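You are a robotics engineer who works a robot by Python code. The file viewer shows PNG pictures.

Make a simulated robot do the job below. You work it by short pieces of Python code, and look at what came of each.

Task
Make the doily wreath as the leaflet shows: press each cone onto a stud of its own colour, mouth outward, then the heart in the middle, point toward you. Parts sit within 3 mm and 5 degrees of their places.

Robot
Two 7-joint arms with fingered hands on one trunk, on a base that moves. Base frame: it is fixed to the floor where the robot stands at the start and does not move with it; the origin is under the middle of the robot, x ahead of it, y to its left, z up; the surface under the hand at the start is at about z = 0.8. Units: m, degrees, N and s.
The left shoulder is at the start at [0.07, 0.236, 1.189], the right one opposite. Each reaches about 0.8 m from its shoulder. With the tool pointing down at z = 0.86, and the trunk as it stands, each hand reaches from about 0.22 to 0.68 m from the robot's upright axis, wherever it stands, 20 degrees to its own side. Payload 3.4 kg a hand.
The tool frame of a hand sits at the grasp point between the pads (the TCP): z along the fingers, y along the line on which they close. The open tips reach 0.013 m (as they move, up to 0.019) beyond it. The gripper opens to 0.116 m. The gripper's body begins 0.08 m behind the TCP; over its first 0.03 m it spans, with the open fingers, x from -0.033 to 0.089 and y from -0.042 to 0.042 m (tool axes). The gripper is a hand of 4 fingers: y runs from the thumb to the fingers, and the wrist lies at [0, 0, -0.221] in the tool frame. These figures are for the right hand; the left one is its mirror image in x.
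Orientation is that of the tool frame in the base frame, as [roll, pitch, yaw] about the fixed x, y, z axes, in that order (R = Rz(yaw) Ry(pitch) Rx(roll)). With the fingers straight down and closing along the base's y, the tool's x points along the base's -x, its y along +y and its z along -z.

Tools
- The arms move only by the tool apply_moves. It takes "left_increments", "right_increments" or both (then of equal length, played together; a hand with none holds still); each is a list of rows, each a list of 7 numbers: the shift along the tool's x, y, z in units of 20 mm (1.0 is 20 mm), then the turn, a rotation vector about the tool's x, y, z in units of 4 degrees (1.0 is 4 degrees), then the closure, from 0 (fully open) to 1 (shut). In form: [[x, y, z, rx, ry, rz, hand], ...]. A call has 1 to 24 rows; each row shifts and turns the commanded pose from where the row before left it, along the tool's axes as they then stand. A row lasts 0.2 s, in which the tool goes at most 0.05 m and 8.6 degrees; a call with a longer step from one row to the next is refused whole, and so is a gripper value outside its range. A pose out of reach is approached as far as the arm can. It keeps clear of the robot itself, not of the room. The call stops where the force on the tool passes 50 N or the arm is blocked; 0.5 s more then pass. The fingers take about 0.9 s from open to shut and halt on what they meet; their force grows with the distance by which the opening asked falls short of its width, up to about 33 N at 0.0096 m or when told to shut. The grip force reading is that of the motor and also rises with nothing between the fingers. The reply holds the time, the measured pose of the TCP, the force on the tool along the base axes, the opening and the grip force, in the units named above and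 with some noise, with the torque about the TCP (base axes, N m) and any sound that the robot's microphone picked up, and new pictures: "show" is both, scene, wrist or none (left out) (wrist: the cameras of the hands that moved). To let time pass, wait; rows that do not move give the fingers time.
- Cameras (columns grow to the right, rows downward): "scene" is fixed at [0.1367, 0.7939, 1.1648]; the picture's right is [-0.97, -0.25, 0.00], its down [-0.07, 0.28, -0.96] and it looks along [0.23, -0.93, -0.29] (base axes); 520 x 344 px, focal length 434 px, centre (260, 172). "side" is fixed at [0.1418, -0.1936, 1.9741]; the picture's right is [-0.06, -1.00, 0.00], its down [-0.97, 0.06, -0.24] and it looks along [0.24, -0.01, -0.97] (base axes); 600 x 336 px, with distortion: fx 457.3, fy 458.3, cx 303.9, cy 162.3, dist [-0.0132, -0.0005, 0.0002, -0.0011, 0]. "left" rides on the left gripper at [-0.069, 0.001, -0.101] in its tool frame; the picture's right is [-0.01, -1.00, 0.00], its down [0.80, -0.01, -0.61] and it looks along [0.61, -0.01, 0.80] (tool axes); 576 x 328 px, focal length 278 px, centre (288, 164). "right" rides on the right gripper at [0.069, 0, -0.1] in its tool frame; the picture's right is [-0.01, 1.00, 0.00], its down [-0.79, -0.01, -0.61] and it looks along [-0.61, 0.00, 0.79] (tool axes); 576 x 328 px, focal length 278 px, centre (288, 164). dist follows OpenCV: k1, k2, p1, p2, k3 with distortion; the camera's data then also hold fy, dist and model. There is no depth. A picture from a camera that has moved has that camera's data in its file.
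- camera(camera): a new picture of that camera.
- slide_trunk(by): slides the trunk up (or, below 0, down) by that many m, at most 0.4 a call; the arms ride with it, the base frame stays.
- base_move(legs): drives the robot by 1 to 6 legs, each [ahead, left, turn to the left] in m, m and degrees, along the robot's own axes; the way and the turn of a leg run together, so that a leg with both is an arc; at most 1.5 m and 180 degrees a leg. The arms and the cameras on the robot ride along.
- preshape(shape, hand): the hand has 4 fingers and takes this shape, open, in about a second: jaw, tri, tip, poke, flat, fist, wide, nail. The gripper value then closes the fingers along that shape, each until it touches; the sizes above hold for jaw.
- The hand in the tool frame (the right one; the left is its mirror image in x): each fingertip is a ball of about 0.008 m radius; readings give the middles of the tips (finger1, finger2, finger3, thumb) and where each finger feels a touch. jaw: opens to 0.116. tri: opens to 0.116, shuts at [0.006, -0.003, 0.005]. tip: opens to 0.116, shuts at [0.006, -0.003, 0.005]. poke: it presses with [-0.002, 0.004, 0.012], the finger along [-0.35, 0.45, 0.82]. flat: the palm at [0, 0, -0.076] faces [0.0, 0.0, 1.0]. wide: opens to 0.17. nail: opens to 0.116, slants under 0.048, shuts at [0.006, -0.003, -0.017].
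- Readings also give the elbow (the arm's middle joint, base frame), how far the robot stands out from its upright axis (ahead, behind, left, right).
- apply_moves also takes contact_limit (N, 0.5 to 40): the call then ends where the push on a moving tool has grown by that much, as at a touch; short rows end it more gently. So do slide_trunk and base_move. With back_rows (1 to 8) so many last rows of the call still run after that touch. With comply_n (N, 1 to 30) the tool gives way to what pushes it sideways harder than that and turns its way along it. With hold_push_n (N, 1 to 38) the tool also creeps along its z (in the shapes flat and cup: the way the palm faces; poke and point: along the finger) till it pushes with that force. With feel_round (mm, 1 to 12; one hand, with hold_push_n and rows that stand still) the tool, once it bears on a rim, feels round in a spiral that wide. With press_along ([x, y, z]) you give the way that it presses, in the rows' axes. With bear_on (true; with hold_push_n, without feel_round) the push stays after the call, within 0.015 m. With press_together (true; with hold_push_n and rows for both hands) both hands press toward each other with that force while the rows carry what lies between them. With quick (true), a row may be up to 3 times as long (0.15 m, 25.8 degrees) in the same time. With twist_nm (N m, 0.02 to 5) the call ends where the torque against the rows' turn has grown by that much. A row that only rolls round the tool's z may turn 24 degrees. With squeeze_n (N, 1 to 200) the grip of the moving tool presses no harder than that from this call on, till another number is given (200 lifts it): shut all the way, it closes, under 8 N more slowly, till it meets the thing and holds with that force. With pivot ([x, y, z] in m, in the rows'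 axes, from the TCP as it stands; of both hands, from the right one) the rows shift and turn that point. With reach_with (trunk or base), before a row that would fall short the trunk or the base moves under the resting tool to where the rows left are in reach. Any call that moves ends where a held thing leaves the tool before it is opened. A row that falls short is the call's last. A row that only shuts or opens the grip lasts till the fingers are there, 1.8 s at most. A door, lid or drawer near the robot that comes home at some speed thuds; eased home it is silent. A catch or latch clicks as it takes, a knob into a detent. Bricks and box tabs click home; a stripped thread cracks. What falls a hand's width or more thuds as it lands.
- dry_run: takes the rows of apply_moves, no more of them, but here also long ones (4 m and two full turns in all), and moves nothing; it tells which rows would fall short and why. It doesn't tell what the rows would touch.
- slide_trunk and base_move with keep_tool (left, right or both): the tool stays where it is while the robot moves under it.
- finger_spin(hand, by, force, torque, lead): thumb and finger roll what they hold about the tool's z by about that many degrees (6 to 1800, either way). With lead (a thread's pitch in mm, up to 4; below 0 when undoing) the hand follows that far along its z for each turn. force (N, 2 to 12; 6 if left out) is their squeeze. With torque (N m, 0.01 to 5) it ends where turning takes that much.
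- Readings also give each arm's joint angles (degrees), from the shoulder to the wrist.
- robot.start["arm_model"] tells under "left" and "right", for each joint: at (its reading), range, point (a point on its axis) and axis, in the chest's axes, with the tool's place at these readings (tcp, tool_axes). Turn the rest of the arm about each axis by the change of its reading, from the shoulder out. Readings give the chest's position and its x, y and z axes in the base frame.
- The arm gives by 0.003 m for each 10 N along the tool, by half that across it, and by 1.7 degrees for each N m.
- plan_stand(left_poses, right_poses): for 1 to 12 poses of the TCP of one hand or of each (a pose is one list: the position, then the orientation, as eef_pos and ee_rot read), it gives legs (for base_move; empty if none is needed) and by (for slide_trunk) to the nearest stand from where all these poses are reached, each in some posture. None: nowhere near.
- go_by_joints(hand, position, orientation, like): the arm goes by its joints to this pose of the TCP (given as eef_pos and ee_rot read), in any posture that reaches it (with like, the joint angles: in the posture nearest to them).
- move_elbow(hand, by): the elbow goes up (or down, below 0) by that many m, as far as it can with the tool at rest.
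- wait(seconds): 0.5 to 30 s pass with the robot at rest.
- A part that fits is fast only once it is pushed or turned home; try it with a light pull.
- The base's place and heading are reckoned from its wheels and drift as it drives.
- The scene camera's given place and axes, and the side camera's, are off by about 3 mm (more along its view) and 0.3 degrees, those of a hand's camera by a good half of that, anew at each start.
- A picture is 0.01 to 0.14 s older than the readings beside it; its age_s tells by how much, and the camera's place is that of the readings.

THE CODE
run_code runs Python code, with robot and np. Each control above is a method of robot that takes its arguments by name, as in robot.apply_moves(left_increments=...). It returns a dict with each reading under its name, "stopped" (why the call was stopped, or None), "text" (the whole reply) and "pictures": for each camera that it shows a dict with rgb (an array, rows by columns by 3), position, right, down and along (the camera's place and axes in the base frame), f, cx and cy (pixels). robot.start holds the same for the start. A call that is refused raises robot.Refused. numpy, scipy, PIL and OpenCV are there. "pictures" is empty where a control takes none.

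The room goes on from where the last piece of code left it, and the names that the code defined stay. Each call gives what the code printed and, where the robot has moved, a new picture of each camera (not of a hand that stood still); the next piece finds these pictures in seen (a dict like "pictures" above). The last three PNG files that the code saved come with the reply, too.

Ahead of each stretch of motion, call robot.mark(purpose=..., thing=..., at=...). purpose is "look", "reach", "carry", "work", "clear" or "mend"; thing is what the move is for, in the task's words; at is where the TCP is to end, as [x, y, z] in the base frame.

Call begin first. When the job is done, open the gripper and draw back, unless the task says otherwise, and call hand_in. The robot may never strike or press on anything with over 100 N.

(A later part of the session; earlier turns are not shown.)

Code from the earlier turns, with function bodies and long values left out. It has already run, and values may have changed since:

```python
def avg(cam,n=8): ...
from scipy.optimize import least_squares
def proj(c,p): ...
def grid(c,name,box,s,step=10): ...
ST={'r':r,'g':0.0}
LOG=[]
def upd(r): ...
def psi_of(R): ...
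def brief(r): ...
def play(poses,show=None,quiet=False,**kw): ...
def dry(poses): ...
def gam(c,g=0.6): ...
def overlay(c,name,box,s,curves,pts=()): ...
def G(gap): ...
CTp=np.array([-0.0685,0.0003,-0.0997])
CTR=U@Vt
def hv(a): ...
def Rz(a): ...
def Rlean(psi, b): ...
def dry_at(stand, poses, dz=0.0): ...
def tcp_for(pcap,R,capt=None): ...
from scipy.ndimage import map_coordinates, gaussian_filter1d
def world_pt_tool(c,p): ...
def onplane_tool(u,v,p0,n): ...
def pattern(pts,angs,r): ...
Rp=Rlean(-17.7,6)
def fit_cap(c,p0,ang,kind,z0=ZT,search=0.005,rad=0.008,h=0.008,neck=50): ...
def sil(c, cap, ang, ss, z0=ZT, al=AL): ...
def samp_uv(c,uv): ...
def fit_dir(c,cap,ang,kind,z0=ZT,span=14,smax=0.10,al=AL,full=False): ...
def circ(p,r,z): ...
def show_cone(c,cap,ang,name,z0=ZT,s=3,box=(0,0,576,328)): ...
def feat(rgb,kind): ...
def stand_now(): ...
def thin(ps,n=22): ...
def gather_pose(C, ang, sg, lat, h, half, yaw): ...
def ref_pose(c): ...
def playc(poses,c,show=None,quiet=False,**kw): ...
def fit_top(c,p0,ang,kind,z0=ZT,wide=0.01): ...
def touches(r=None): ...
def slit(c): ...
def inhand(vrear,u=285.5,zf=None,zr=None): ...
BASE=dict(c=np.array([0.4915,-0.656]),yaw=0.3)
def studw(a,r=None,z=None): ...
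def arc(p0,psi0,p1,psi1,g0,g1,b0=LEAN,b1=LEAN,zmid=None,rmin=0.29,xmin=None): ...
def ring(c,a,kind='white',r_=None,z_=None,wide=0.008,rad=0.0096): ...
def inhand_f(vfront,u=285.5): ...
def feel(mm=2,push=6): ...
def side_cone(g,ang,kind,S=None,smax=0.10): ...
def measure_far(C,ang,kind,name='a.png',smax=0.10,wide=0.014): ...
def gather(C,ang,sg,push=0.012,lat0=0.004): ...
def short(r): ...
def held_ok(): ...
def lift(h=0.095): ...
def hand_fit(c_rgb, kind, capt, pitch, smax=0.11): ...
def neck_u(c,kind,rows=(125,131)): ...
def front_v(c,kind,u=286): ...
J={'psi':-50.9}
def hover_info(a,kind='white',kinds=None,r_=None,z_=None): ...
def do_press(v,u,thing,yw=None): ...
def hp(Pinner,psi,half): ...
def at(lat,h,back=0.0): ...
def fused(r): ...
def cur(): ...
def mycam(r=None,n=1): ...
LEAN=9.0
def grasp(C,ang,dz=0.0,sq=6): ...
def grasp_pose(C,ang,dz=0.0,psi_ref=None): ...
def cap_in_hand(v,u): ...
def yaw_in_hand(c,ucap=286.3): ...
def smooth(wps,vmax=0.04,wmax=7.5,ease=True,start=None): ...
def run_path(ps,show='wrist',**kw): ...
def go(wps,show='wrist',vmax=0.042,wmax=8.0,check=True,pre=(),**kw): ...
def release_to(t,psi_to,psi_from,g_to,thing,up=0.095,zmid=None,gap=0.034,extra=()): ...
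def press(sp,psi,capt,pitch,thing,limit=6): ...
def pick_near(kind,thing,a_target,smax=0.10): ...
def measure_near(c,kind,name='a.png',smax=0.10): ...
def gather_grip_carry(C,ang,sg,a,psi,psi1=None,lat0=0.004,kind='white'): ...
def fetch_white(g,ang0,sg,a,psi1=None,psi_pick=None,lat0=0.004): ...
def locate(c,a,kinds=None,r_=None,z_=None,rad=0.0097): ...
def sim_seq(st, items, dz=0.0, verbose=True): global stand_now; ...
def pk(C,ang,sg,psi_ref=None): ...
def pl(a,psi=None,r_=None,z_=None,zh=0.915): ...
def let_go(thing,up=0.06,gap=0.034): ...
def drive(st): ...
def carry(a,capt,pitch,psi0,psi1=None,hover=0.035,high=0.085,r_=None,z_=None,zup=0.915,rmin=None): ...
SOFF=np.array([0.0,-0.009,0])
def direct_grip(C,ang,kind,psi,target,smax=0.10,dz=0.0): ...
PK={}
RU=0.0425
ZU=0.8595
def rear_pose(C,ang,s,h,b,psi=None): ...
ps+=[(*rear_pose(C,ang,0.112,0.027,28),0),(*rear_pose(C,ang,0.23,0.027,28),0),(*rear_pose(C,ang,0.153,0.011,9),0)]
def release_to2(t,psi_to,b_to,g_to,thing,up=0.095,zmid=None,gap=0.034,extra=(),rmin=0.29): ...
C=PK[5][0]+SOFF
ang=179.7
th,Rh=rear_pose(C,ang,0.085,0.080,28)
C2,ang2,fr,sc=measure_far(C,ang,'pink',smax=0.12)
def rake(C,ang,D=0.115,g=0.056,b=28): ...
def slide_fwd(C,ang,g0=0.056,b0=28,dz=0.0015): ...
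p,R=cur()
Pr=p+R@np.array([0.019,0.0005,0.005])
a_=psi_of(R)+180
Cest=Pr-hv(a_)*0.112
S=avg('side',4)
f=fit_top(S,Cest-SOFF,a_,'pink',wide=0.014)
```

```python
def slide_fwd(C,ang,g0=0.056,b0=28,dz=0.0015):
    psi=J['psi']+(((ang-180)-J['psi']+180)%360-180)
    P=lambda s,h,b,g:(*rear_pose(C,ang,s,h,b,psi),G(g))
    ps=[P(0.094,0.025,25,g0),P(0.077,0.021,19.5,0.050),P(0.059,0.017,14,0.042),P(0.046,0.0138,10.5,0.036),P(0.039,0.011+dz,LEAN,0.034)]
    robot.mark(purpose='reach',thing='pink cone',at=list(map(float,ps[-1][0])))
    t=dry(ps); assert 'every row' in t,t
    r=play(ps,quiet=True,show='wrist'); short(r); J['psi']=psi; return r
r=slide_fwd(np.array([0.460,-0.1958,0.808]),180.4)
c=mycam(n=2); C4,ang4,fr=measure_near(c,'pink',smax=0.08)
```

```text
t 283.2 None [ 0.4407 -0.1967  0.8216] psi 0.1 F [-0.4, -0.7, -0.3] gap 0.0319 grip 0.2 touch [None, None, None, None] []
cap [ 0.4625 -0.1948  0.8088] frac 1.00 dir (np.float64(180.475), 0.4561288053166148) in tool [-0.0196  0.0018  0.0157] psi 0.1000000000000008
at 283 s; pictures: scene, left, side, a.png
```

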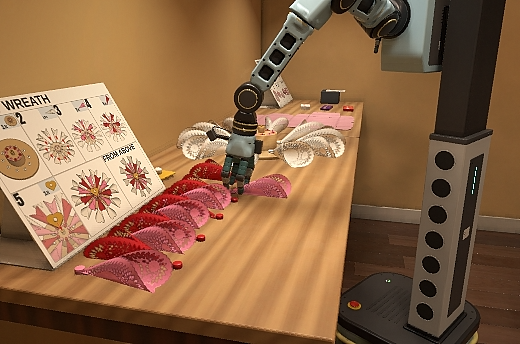

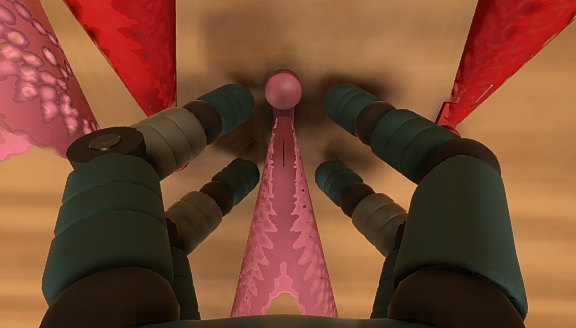

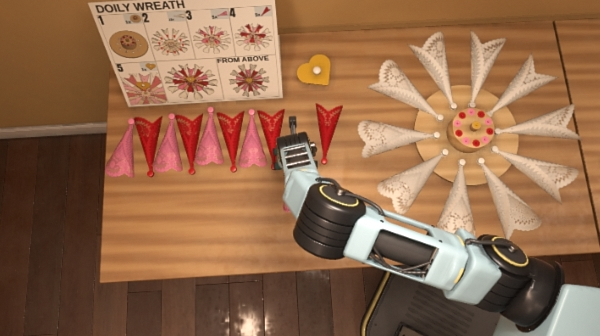

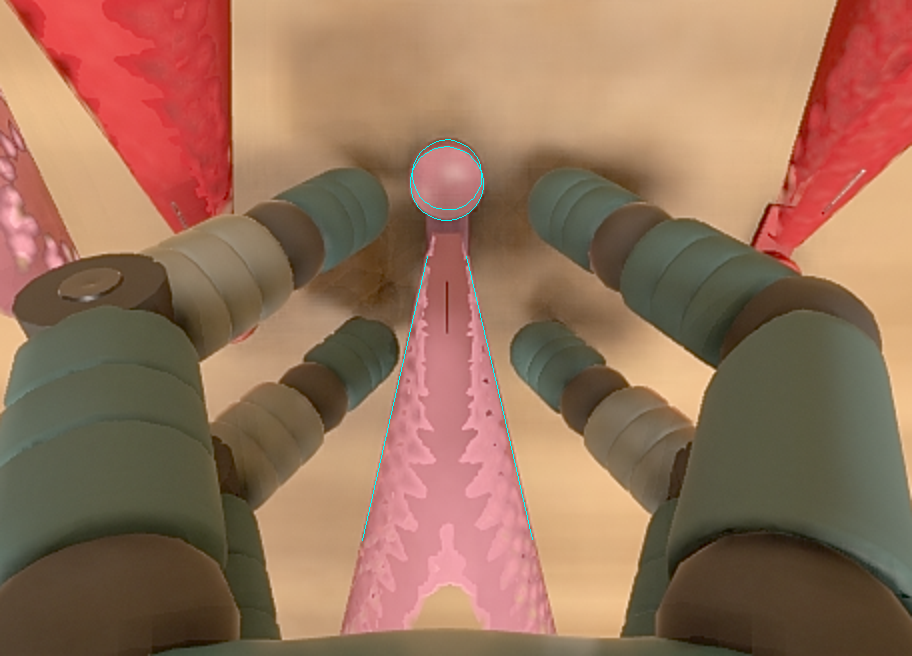

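```python
tgt=tcp_for(studw(0,RU,ZU),Rlean(180,7.7),np.array([-0.0156,0,0.0218]))
psi=pick_near('pink','pink cone',tgt,smax=0.08); J['psi']=psi
c=mycam(n=3); grid(gam(c),'c.png',(240,55,335,185),7,5)
```

```text
cap [ 0.4623 -0.1948  0.8088] frac 1.00 dir (np.float64(180.35), 0.45118742794263256) in tool [-0.0194  0.0018  0.0157] psi 0.1000000000000008
adjust [-1.2894  1.2296  1.8172] 0.25
t 285.8 stopped in row 3 (left hand): the held thing left the tool; the commanded pose is now the measured one [ 0.4426 -0.1941  0.82  ] psi 0.5 F [0.1, 0.0, -0.5] gap 0.0037 grip 6.3 touch [None, [0.0205, 0.0094, 0.0038], [0.0206, -0.0119, 0.0042], None] []
  fused [ 0.4426 -0.1941  0.82  ] aim [ 0.4422 -0.1955  0.8197]
at 286 s; pictures: scene, left, side, a.png, c.png
```

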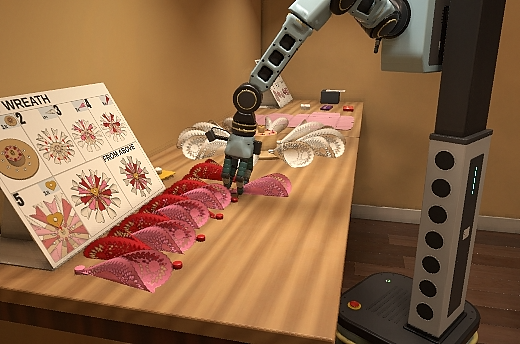

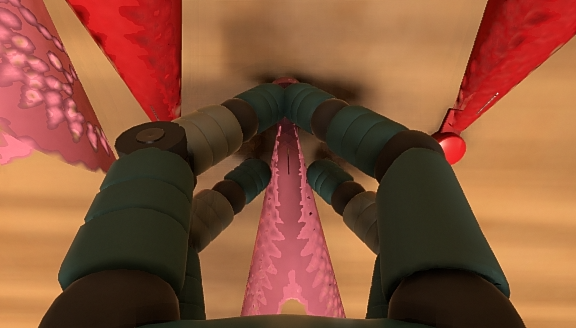

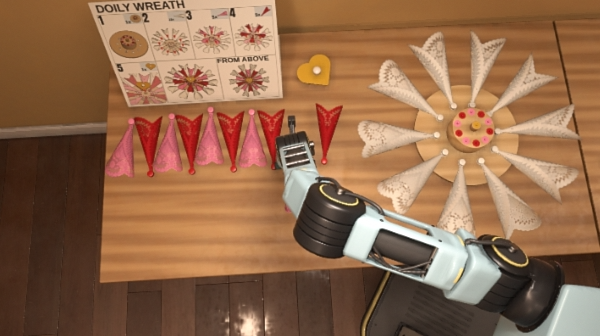

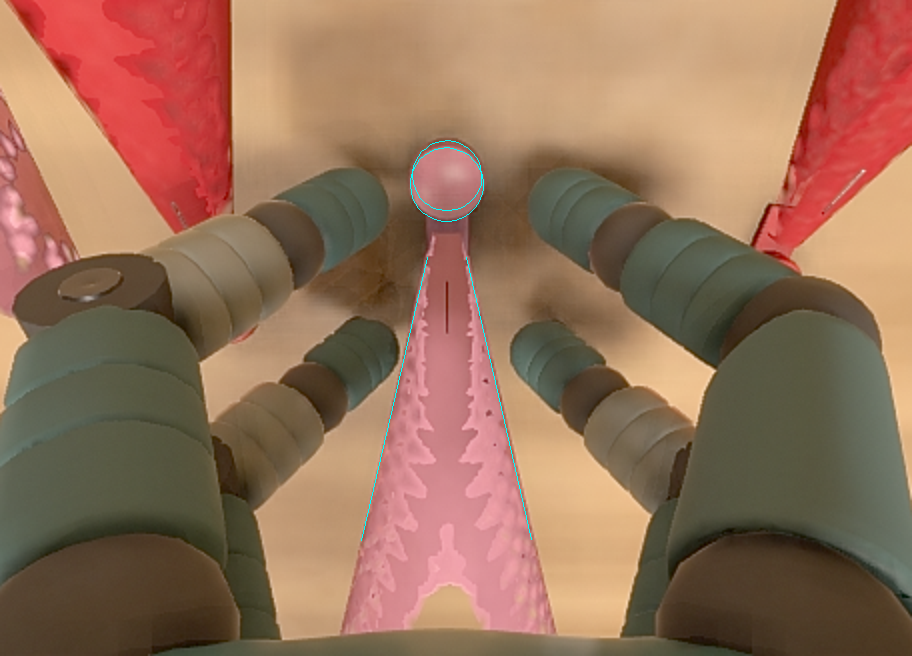

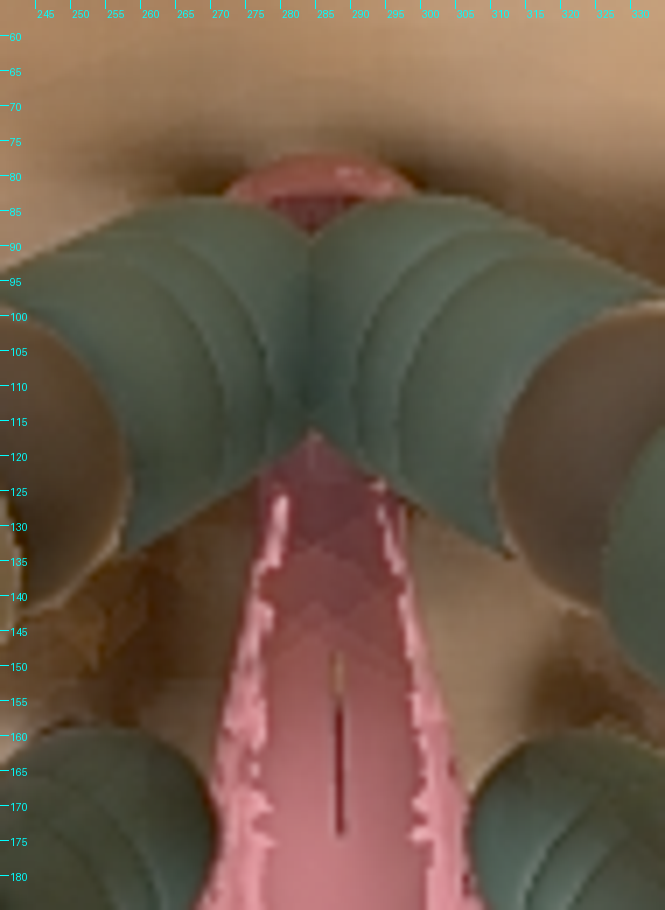

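```python
def yaw_sil(c,ucap,kind,capt,pitch):
    # yaw of the held cone from its two outlines near the picture's lower edge, about the cap
    R=Rlean(0,pitch); cc=dict(position=R@CTp,right=R@CTR[:,0],down=R@CTR[:,1],along=R@CTR[:,2],f=278.2,cx=288.,cy=164.,rgb=c['rgb'])
    cap=R@capt; ss=np.arange(0.050,0.078,0.001); As=np.arange(172,188.01,0.1); out=[]
    for a in As:
        L=[proj(cc,P) for P in sil(cc,cap,a,ss,cap[2])]; sc=0
        for i in (0,1):
            nn=np.array([1.,0]) if L[1-i][-1,0]>L[i][-1,0] else np.array([-1.,0])
            ok=L[i][:,1]<312
            ri=samp_uv(cc,L[i][ok]+2.5*nn); ro=samp_uv(cc,L[i][ok]-2.5*nn)
            sc+=np.clip(feat(ri,kind)-feat(ro,kind),-0.05,0.2).mean()
        out.append(sc)
    out=gaussian_filter1d(np.array(out),3); k=out.argmax(); m=out>out[k]-0.12*(out[k]-np.median(out)); lo=hi=k
    while lo>0 and m[lo-1]: lo-=1
    while hi<len(m)-1 and m[hi+1]: hi+=1
    return (As[lo]+As[hi])/2-180,out[k]
capt,pit=cap_in_hand(76.5,286.0); print(capt,pit,yaw_sil(c,286,'pink',capt,pit))
def hover_up(a,kinds):
    c=mycam(n=3); sp,x,e=locate(c,a,kinds,RU,ZU); J.update(sp=sp,x=x,c=c,a=a)
    grid(gam(c),'c.png',(250,60,320,140),11,5)
    overlay(gam(c),'a.png',(120,0,460,328),3,[circ(np.array([*(x[:2]+hv(b+x[2])[:2]*RU),0]),0.0097,ZU) for b in range(0,360,36)])
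J['psi0']=180; p0=J['psi']
r=carry(0,capt,pit,p0,psi1=180.3,hover=0.035,high=0.075,r_=RU,z_=ZU,zup=0.95); J['psi']=180.3
hover_up(0,['red','pink','red'])
```

```text
[-0.0156  0.0007  0.0217] 7.7 (np.float64(2.149999999999409), np.float64(0.3999854988666947))
30 rows t 293.0 None [ 0.5498 -0.6595  0.9158] psi -179.8 F [0.7, -0.3, 0.0] gap 0.0038 grip 6.6 touch [None, [0.0197, 0.0087, 0.0044], [0.02, -0.0122, 0.0027], None] []
   ring -36 (array([ 0.5228, -0.6837,  0.8595]), 0.93, 0.27)
   ring 0 (array([ 0.5308, -0.6584,  0.8595]), 0.64, 0.11)
   ring 36 (array([ 0.5225, -0.6333,  0.8595]), 0.99, 0.23)
   pattern [ 0.4883 -0.6587  0.3   ] [0. 0.]
at 293 s; pictures: scene, left, side, c.png, a.png
```

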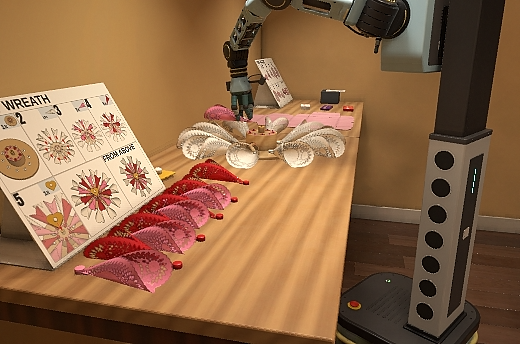

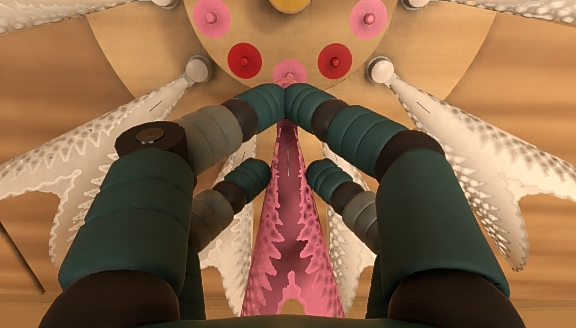

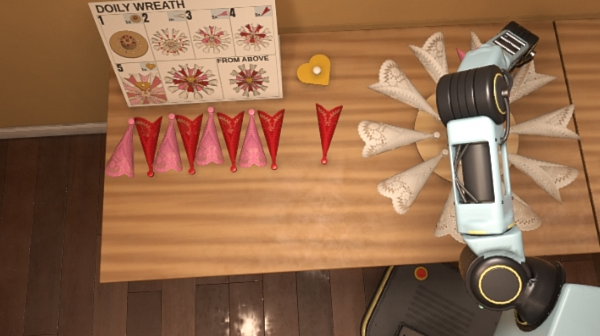

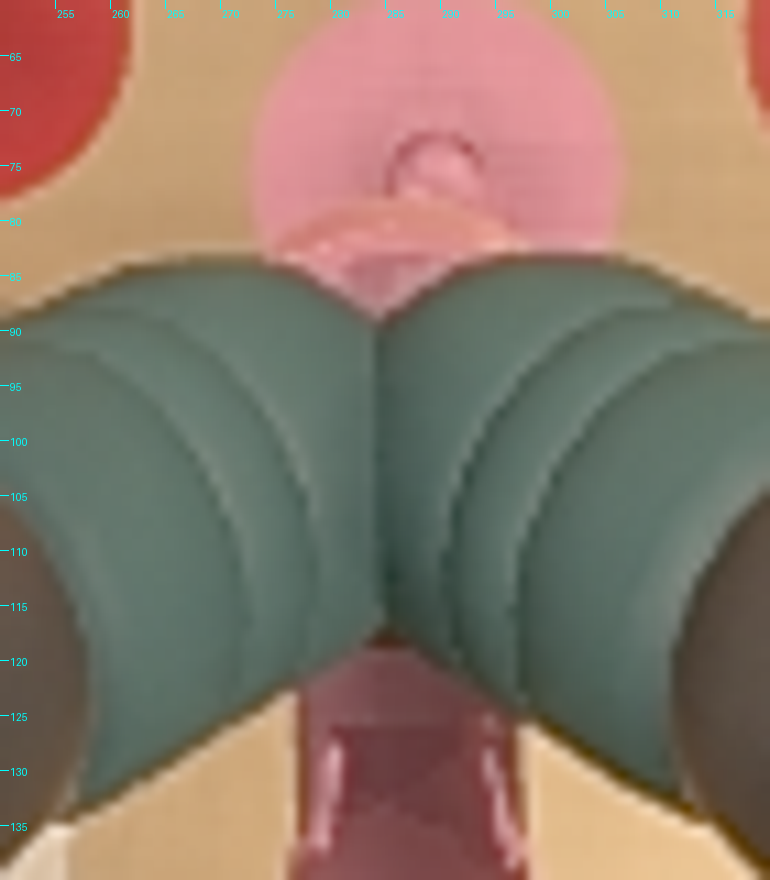

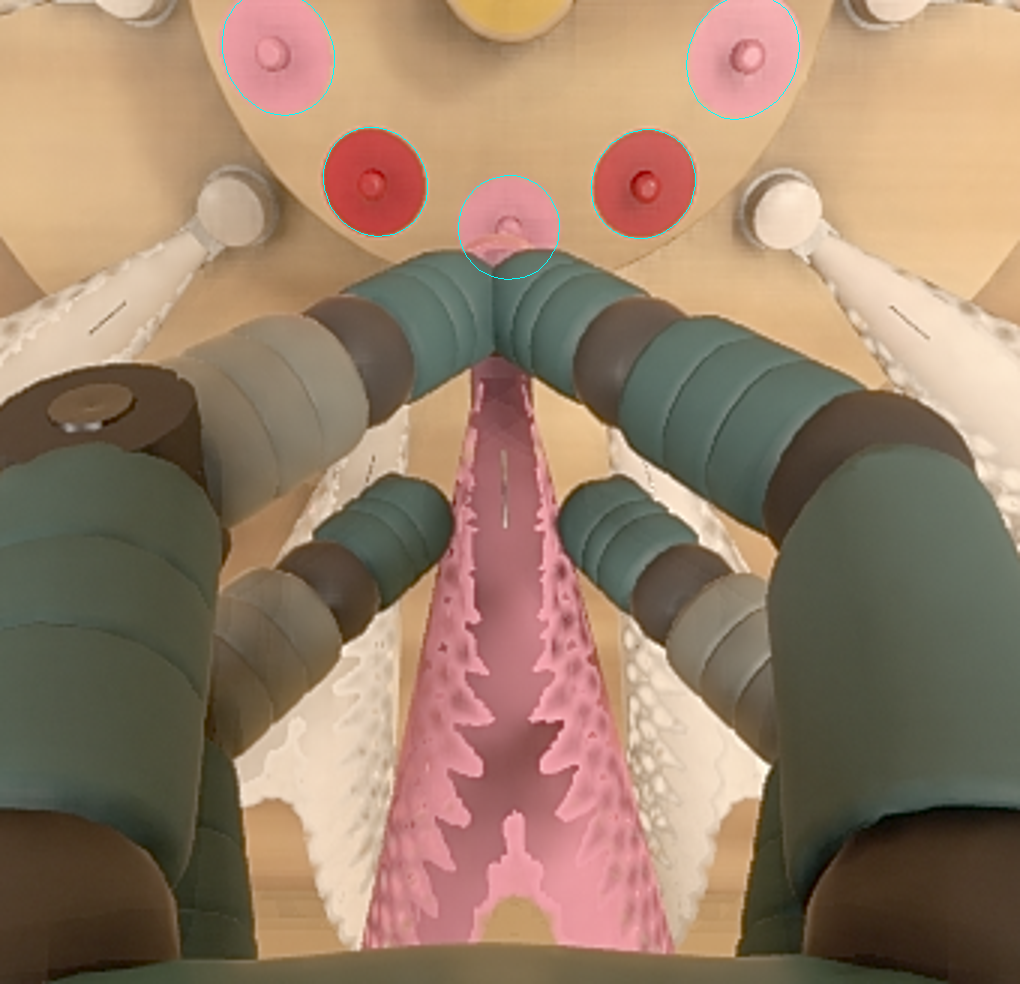

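```python
def press(sp,psi,capt,pitch,thing,limit=6):
    Rp=Rlean(psi,pitch); p,R=cur(); h0=(p+R@capt)[2]-sp[2]
    robot.mark(purpose='work',thing=thing,at=list(map(float,tcp_for(sp,Rp,capt))))
    hs=[h for h in (0.026,0.020,0.015,0.011) if h<h0-0.003]+[0.008,0.006,0.0045,0.003,0.0016,0.0003,-0.001,-0.002]
    r=play([(tcp_for(sp+[0,0,h],Rp,capt),Rp,1.0) for h in hs],contact_limit=limit,show='wrist',quiet=True); short(r)
    p,R=cur(); print('   cap-stud mm',(p+R@capt-sp)*1000); return 'snap' in r['text']
def press_up(v,u,kind,auto=True):
    capt,pit=cap_in_hand(v,u); yw,sc=yaw_sil(J['c'],u,kind,capt,pit)
    J['psi']=J['psi0']-yw+BASE['yaw']; J['capt']=capt; print('capt',capt,pit,'yaw',yw,sc); assert abs(yw)<6
    ok=press(J['sp'],J['psi'],capt,pit,kind+' cone')
    if not ok and auto:
        r=feel(); ok='snap' in r['text']
    return ok
ok=press_up(78.3,286.5,'pink',auto=False); print(ok)
```

```text
capt [-0.0148  0.0005  0.0216] 7.7 yaw 1.9999999999994316 0.39995197336187754
t 294.6 None [ 0.5455 -0.6571  0.8934] psi 178.2 F [-0.1, -0.4, 0.4] gap 0.0038 grip 5.7 touch [None, [0.0199, 0.009, 0.0039], [0.02, -0.0117, 0.0026], None] []
   cap-stud mm [-2.9311  1.4808 14.6616]
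False
at 295 s; pictures: scene, left, side
```

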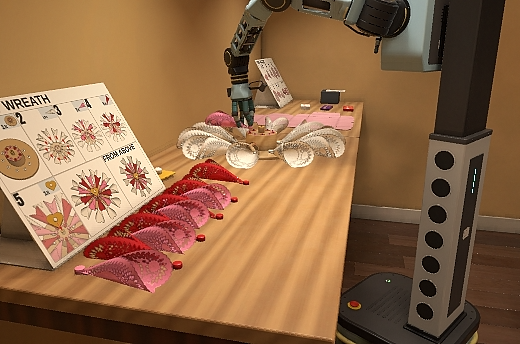

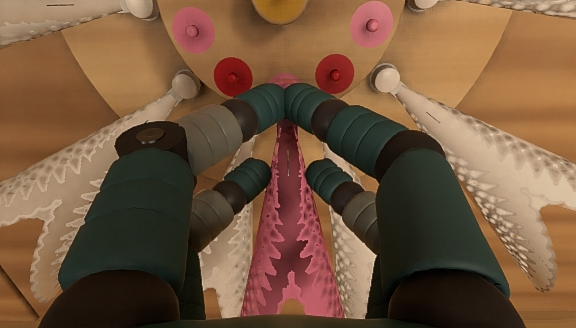

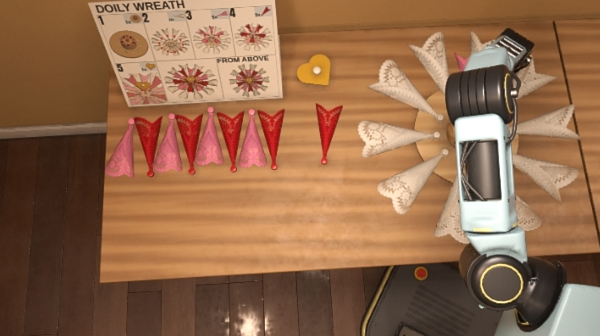

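```python
print(ST['r']['text'])
```

```text
time: 294.6
left_eef_pos: [0.5455, -0.6571, 0.8934]
left_ee_rot: [-179.9, 7.8, -1.8]
left_contact_force: [-0.1, -0.4, 0.4]
left_ft_torque: [0.01, -0.01, -0.03]
left_finger_gap: 0.0038
left_grip_force: 5.7
left_shape: tip
left_fingertips: [[-0.0187, 0.0065, 0.0043], [0.0199, 0.0149, 0.0048], [0.0198, -0.0164, 0.0032], [-0.0187, -0.0049, 0.0037]]
left_touch: [-, [0.0199, 0.009, 0.0039], [0.02, -0.0117, 0.0026], -]
left_joint angles: [-67.1, 145.9, 24.5, 78.1, -44.2, 53.9, 132.1]
left_elbow: [0.3985, -0.4926, 1.3026]
left hand out of reach, approached as far as the arm can: row 4 (row 4: joint 1, 2 at its end (1 is at the shoulder); short by 0.004 m and 0.0 degrees)
right_eef_pos: [0.072, -1.1429, 1.1332]
right_ee_rot: [179.9, -0.1, 149.0]
right_contact_force: [0.1, 1.4, -0.4]
right_ft_torque: [0.0, -0.02, -0.02]
right_finger_gap: 0.116
right_grip_force: 0.1
right_shape: jaw
right_fingertips: [[0.0188, 0.0658, 0.005], [-0.019, 0.0661, 0.0051], [-0.0191, -0.0654, 0.0052], [0.0191, -0.0662, 0.006]]
right_joint angles: [61.1, 85.0, -36.2, 124.5, -77.2, 111.8, 130.8]
right_elbow: [-0.2103, -1.1622, 1.2395]
left joints allow a turn about the tool's z of: [300.0, -40.0]
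trunk travel left (down, up): [-0.74, 0.2]
robot x, y, heading: [-0.05, -0.6655, -31.0]
stands out: [0.58, 0.263, 0.451, 0.575]
chest position: [-0.0478, -0.6688, 1.2355]
chest axes: [[0.8573, -0.5148, -0.0024], [0.5148, 0.8573, 0.0004], [0.0019, -0.0016, 1.0]]
at 295 s; pictures: none, as the robot has not moved
```

```python
am=robot.start['arm_model']['left']
print([ (j['range']) for j in (am['joints'] if 'joints' in am else am)] if True else '')
Rp=Rlean(J['psi'],7.7); ps=[(tcp_for(J['sp']+[0,0,h],Rp,J['capt']),Rp,1.0) for h in (0.011,0.006,0.003,-0.002)]
print(dry(ps))
for dz in (-0.02,-0.04,-0.06): print(dz,dry_at(tuple(ST['r']['robot x, y, heading']),[(q[0],q[1]) for q in ps],dz))
for r_ in LOG[-9:]: print(r_['time'],r_['left_joint angles'],r_['left_elbow'])
```

```text
Traceback (most recent call last):
  File "code82", line 3, in <module>
    print([ (j['range']) for j in (am['joints'] if 'joints' in am else am)] if True else '')
             ~^^^^^^^^^
TypeError: string indices must be integers, not 'str'
at 295 s; pictures: none, as the robot has not moved
```

```python
print(am)
Rp=Rlean(J['psi'],7.7); ps=[(tcp_for(J['sp']+[0,0,h],Rp,J['capt']),Rp,1.0) for h in (0.011,0.006,0.003,-0.002)]
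print(dry(ps))
for dz in (-0.02,-0.04,-0.06): print(dz,dry_at(tuple(ST['r']['robot x, y, heading']),[(q[0],q[1]) for q in ps],dz))
for r_ in LOG[-11:]: print(r_['time'],r_['left_joint angles'],r_['left_elbow'])
```

```text
{'at': [92.59, 15.71, -76.5, 86.5, -88.4, 104.28, -18.72], 'range': [[-66.0, 170.0], [-23.0, 147.0], [-147.0, 147.0], [2.0, 144.0], [-164.0, 164.0], [-115.0, 115.0], [-172.0, 172.0]], 'point': [[0.067, 0.1707, 0.0], [0.067, 0.2376, 0.0], [0.1459, 0.2598, 0.0037], [0.3373, 0.2849, 0.0195], [0.3944, 0.2051, 0.0446], [0.4584, 0.0158, 0.096], [0.4587, 0.0157, 0.041]], 'axis': [[0.0, -1.0, 0.0013], [-0.0477, 0.0013, 0.9989], [-0.9616, -0.2708, -0.0455], [0.1095, -0.226, -0.9679], [-0.3101, 0.9174, -0.2493], [0.9471, 0.321, 0.0033], [-0.004, 0.0016, 1.0]], 'slides': [False, False, False, False, False, False, False], 'tcp': [0.4593, 0.0154, -0.1254], 'tool_axes': [[-1.0, 0.0, -0.004], [0.0, 1.0, -0.0016], [0.004, -0.0016, -1.0]]}
left hand would fall short: row 1, 3 (row 1: joint 1, 2 at its end (1 is at the shoulder); short by 0.004 m and 0.0 degrees; another posture of the arm reaches the last pose; with reach_with the robot looks for a place from which the rows are in reach)
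left fingertips at the last pose, as now bent (base frame): [[0.53, -0.664, 0.875], [0.567, -0.673, 0.87], [0.568, -0.641, 0.87], [0.53, -0.652, 0.875]]
-0.02 every row is in reach
-0.04 every row is in reach
-0.06 every row is in reach
269.8 [41.4, 39.3, -36.5, 62.4, -122.7, 91.2, 145.3] [0.3561, -0.4512, 1.0827]
271.6 [42.0, 41.6, -35.6, 67.4, -121.4, 95.0, 147.7] [0.3576, -0.4395, 1.0903]
274.9 [32.5, 79.6, -43.0, 93.4, -110.8, 94.5, 50.7] [0.3172, -0.3022, 1.1891]
278.3 [50.5, 118.8, -99.9, 93.9, -62.2, 18.0, -100.6] [0.1875, -0.2415, 1.2957]
279.8 [57.6, 115.1, -113.9, 92.3, -58.4, 9.5, -106.4] [0.1927, -0.2353, 1.2714]
281.7 [62.9, 132.5, -126.6, 108.0, -63.2, 3.1, -113.8] [0.1072, -0.2345, 1.2937]
283.2 [43.0, 110.8, -103.1, 89.2, -59.8, 26.5, -99.3] [0.2235, -0.2446, 1.2808]
285.8 [43.3, 110.1, -103.3, 88.2, -59.2, 26.7, -99.4] [0.2274, -0.2447, 1.2797]
289.4 [-0.3, 124.5, -37.3, 115.2, -76.1, 48.8, 26.5] [0.2738, -0.3095, 1.3755]
293.0 [-64.7, 142.9, 27.7, 79.4, -47.6, 57.5, 135.8] [0.3971, -0.4794, 1.3103]
294.6 [-67.1, 145.9, 24.5, 78.1, -44.2, 53.9, 132.1] [0.3985, -0.4926, 1.3026]
at 295 s; pictures: scene, side
```

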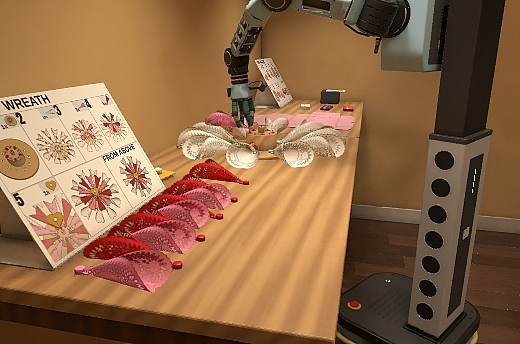

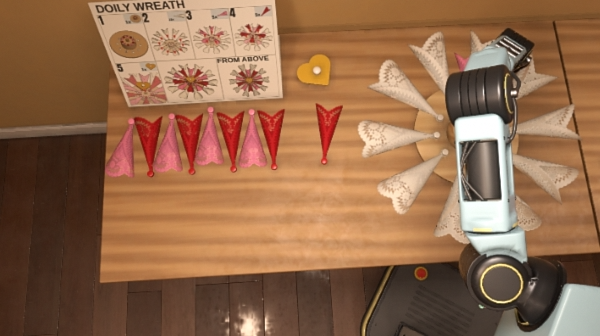

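```python
robot.mark(purpose='mend',thing='pink cone',at=list(map(float,cur()[0])))
r=upd(robot.slide_trunk(by=-0.04,keep_tool='left')); LOG.append(r); short(r); print(r['left_joint angles'],r['chest position'])
hover_up(0,['red','pink','red'])
p,R=cur(); print((p+R@J['capt']-J['sp'])*1000)
Rp=Rlean(J['psi'],7.7); ps=[(tcp_for(J['sp']+[0,0,h],Rp,J['capt']),Rp,1.0) for h in (0.011,0.006,0.003,-0.002)]
print(dry(ps))
```

```text
t 295.9 None [ 0.5466 -0.657   0.8941] psi 178.2 F [0.1, 0.3, -0.7] gap 0.0038 grip 5.9 touch [None, [0.019, 0.0091, 0.0039], [0.0201, -0.0121, 0.0025], None] []
[-60.1, 145.4, 22.8, 81.2, -42.9, 57.3, 132.4] [-0.0472, -0.669, 1.1971]
   ring -36 (array([ 0.5232, -0.6834,  0.8595]), 0.86, 0.16)
   ring 0 (array([ 0.5311, -0.6579,  0.8595]), 0.38, 0.09)
   ring 36 (array([ 0.5228, -0.6325,  0.8595]), 1.0, 0.12)
   pattern [ 0.4886 -0.6582  0.3812] [ 0.   -0.48 -0.    0.48]
[-2.1019  0.9736 16.4751]
every row is in reach
left fingertips at the last pose, as now bent (base frame): [[0.529, -0.664, 0.874], [0.566, -0.673, 0.869], [0.567, -0.641, 0.869], [0.529, -0.652, 0.874]]
at 296 s; pictures: scene, right, side, c.png, a.png
```

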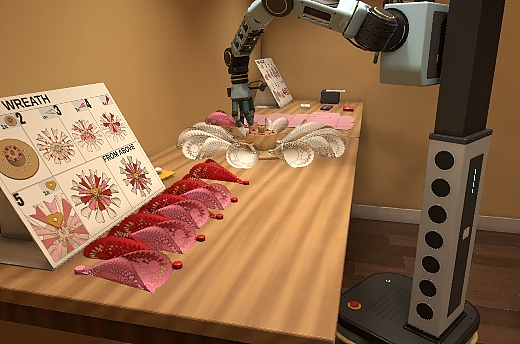

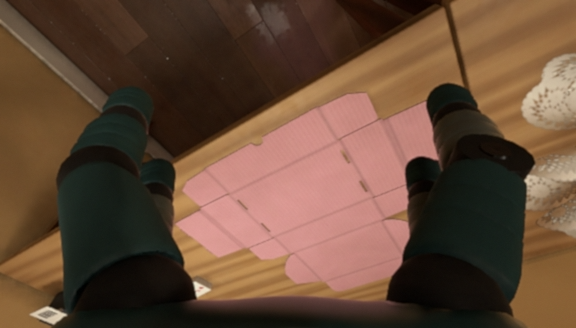

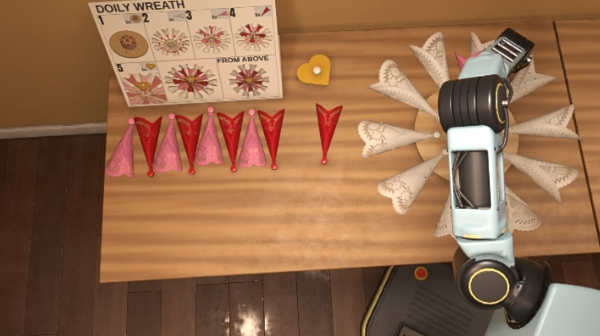

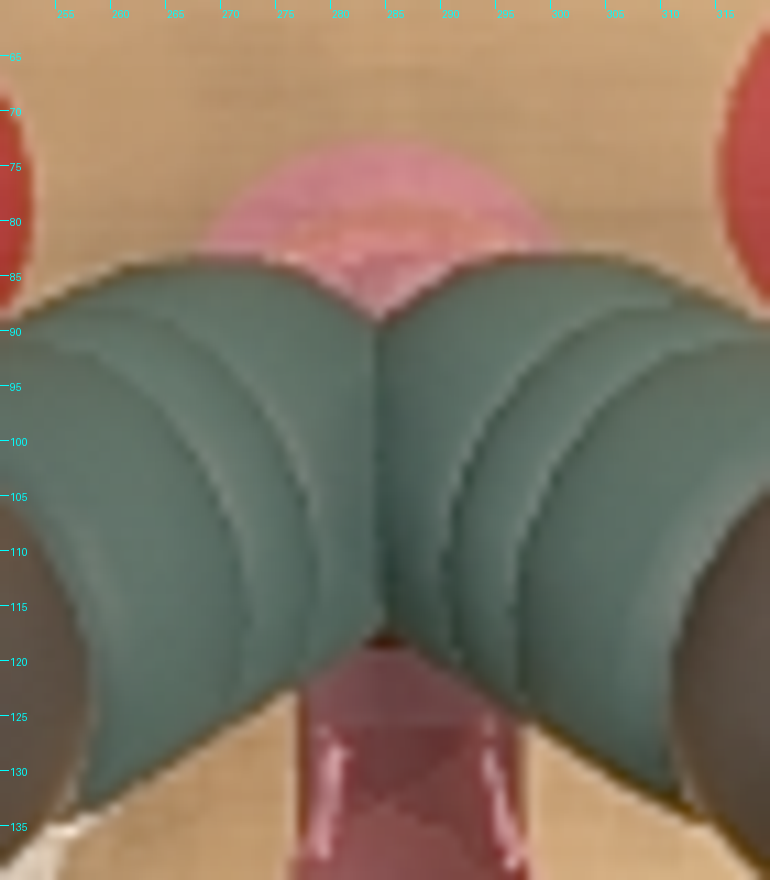

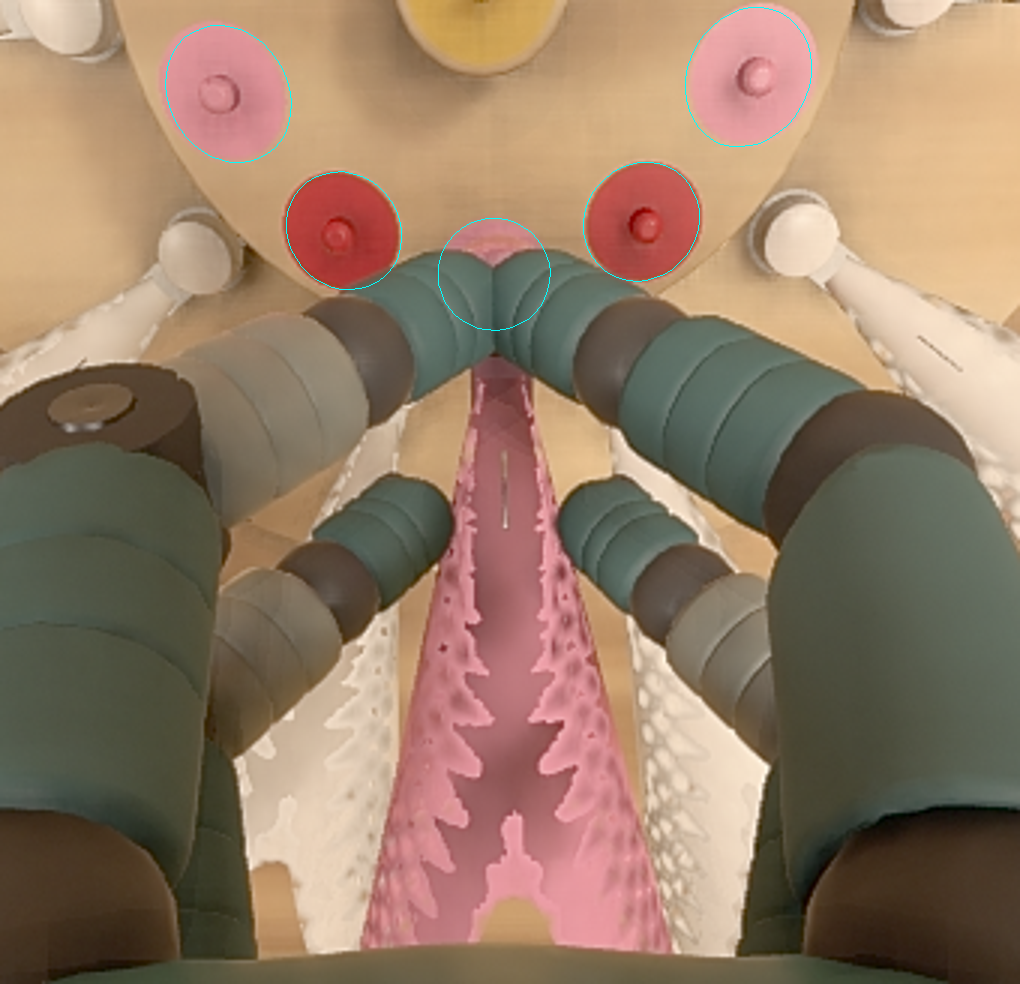

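```python
ok=press_up(78.3,286.5,'pink',auto=False); print(ok); print([l for l in ST['r']['text'].split('\n') if 'reach' in l or 'stopped' in l])
```

```text
capt [-0.0148  0.0005  0.0216] 7.7 yaw 1.9499999999994202 0.39993881575405504
t 298.1 stopped in row 8 (left hand): the force on the tool changed by as much as was asked; the commanded pose now lies on the row's line, as far along as the tool got [ 0.548  -0.6594  0.8818] psi 178.8 F [-1.7, -0.1, 1.6] gap 0.0045 grip 5.4 touch [None, [0.0202, 0.009, 0.0039], [0.0208, -0.012, 0.0043], None] ['heard: snap']
   cap-stud mm [-0.6341 -1.6121  2.7258]
True
["stopped in row 8 (left hand): the force on the tool changed by as much as was asked; the commanded pose now lies on the row's line, as far along as the tool got"]
at 298 s; pictures: scene, left, side
```

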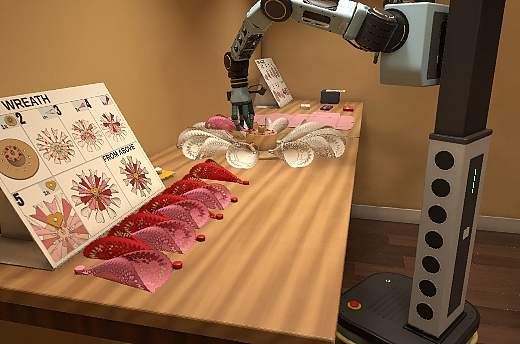

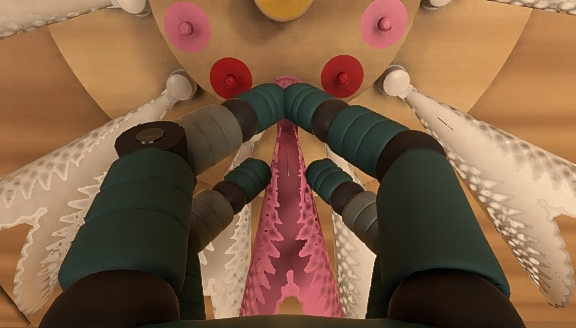

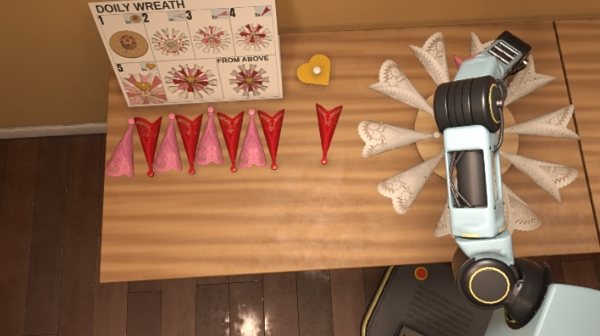

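```python
c=mycam(n=3)
def tier_fit(c,a,angs,kinds):
    for z in (0.8595,0.8605,0.8615,0.8625):
        pts=[];As=[]
        for b,k in zip(angs,kinds):
            f=ring(c,b,k,RU,z,rad=0.0097)
            if f is not None and f['frac']>0.6: pts.append(f['p'][:2]);As.append(b)
        pts=np.array(pts); M=np.array([hv(x)[:2] for x in As])
        s=least_squares(lambda x:((pts-(x[:2]+x[3]*M@Rz(x[2])[:2,:2].T))*1000).ravel(),[*BASE['c'],0,RU],x_scale=[1e-3,1e-3,1,1e-3])
        print(z,As,s.x,np.abs(s.fun).max())
tier_fit(c,0,[-72,-36,36,72],['pink','red','red','pink'])
grid(gam(c),'c.png',(250,60,320,140),11,5)
```

```text
0.8595 [-72, -36, 36, 72] [ 0.4877 -0.6596  0.4812  0.0433] 0.0371029162407055
0.8605 [-72, -36, 36, 72] [ 0.4877 -0.6596  0.5213  0.043 ] 0.09677446721245708
0.8615 [-72, 36, 72] [ 0.4877 -0.6596  0.452   0.0426] 0.08267592203947682
0.8625 [-72, 72] [ 0.4877 -0.6596  0.4948  0.0423] 4.440892098500626e-13
at 298 s; pictures: c.png
```

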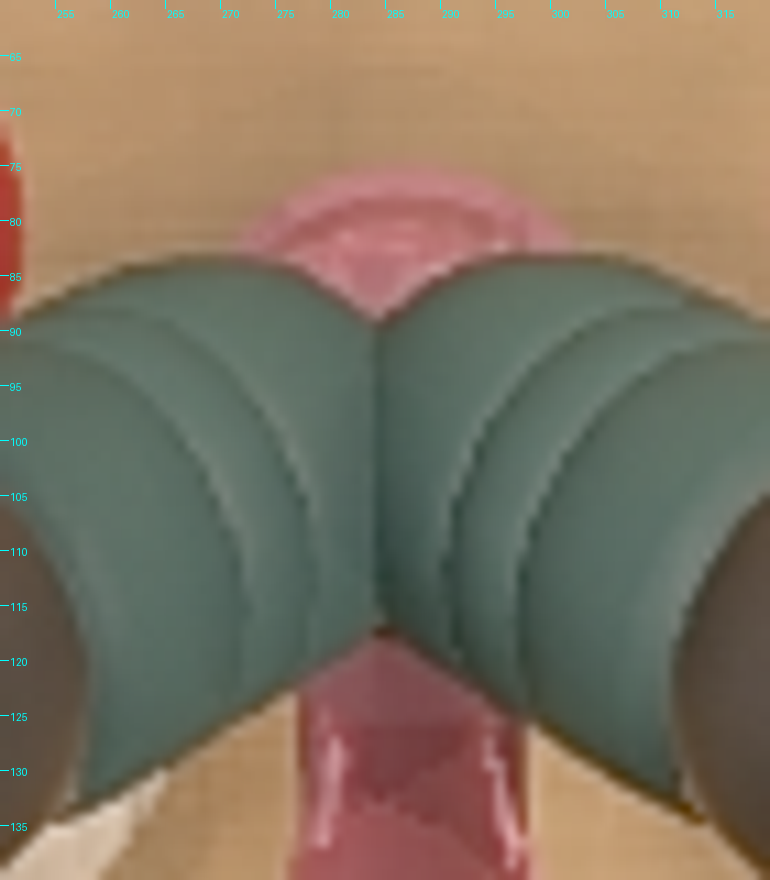

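```python
ZU=0.8608; RU=0.0429; BASE['c']=np.array([0.4881,-0.6588]); BASE['yaw']=0.45
C=np.array([0.584,-0.0856,0.808]); ang=180.5
th,Rh=rear_pose(C,ang,0.085,0.080,28)
r=release_to2(th,ang-180,28,G(0.056),('pink cone','pink cone'),up=0.07,zmid=0.925,gap=0.032)
print(r['left_joint angles'])
C2,ang2,fr,sc=measure_far(C,ang,'pink',smax=0.12)
```

```text
24 rows t 306.0 None [ 0.5171 -0.0864  0.8967] psi 0.0 F [-0.3, -0.4, 0.2] gap 0.0544 grip 0.1 touch [None, None, None, None] []
[71.6, 118.0, -107.5, 68.2, -48.5, 38.7, -128.0]
hand {'p': array([ 0.5834, -0.0852,  0.808 ]), 'frac': 1.0} (np.float64(180.75), 0.46689590643648393) shift [-0.6  0.4  0. ]
at 306 s; pictures: scene, left, side, a.png
```

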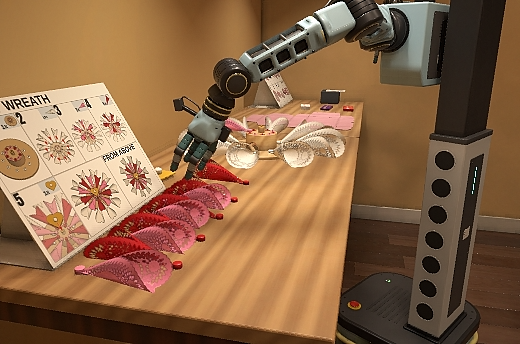

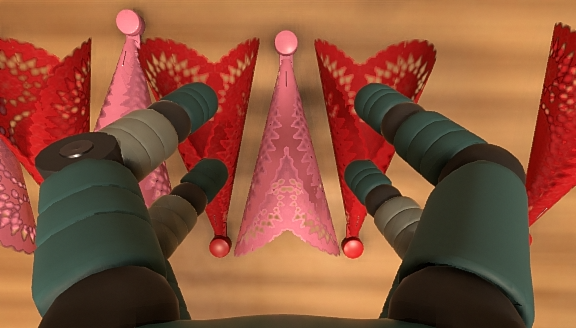

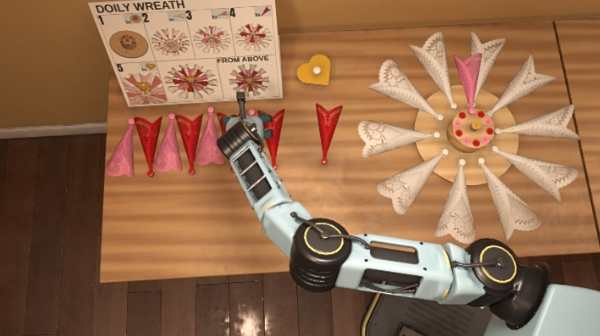

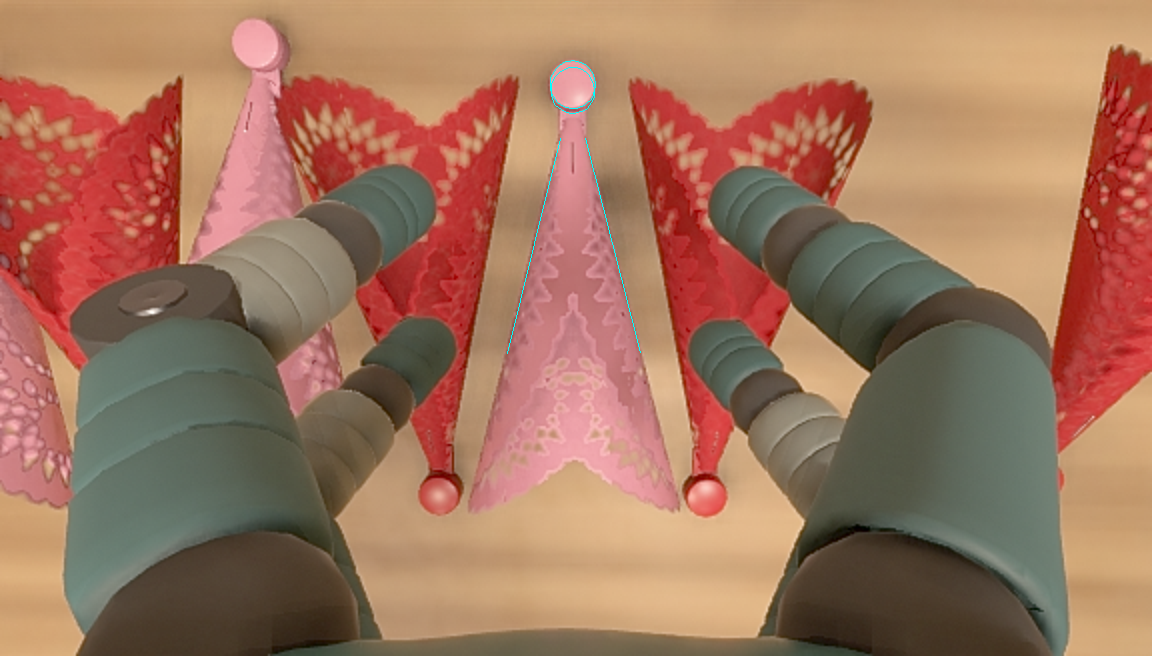

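```python
def rake_and_reach(C,ang):
    rake(C,ang)
    p,R=cur(); Pr=p+R@np.array([0.019,0.0005,0.005]); a_=psi_of(R)+180; a_=ang+0.5*((a_-ang+180)%360-180)
    Ce=Pr-hv(a_)*0.1065; print('cap est',Ce,a_)
    slide_fwd(Ce,a_)
    c=mycam(n=2); return measure_near(c,'pink',smax=0.08)
C4,ang4,fr=rake_and_reach(C2,ang2)
```

```text
t 308.0 None [ 0.4869 -0.0865  0.841 ] psi 0.5 F [0.2, 0.3, 0.0] gap 0.0545 grip 0.0 touch [None, None, None, None] []
t 309.8 None [ 0.3705 -0.0908  0.8421] psi 1.2 F [0.0, 0.5, 0.3] gap 0.0545 grip 0.0 touch [None, None, None, None] []
cap est [ 0.4626 -0.0888  0.8287] 180.975
t 311.7 None [ 0.4421 -0.0885  0.8218] psi 0.7 F [-0.1, 0.4, 0.5] gap 0.0343 grip 0.0 touch [None, [0.0196, 0.0214, 0.0039], [0.0195, -0.0213, 0.0035], None] []
cap [ 0.4755 -0.0881  0.8088] frac 0.57 dir (np.float64(190.2), 0.07219640708929644) in tool [-0.0311 -0.      0.0173] psi 0.6999999999999887
at 312 s; pictures: scene, left, side, a.png
```

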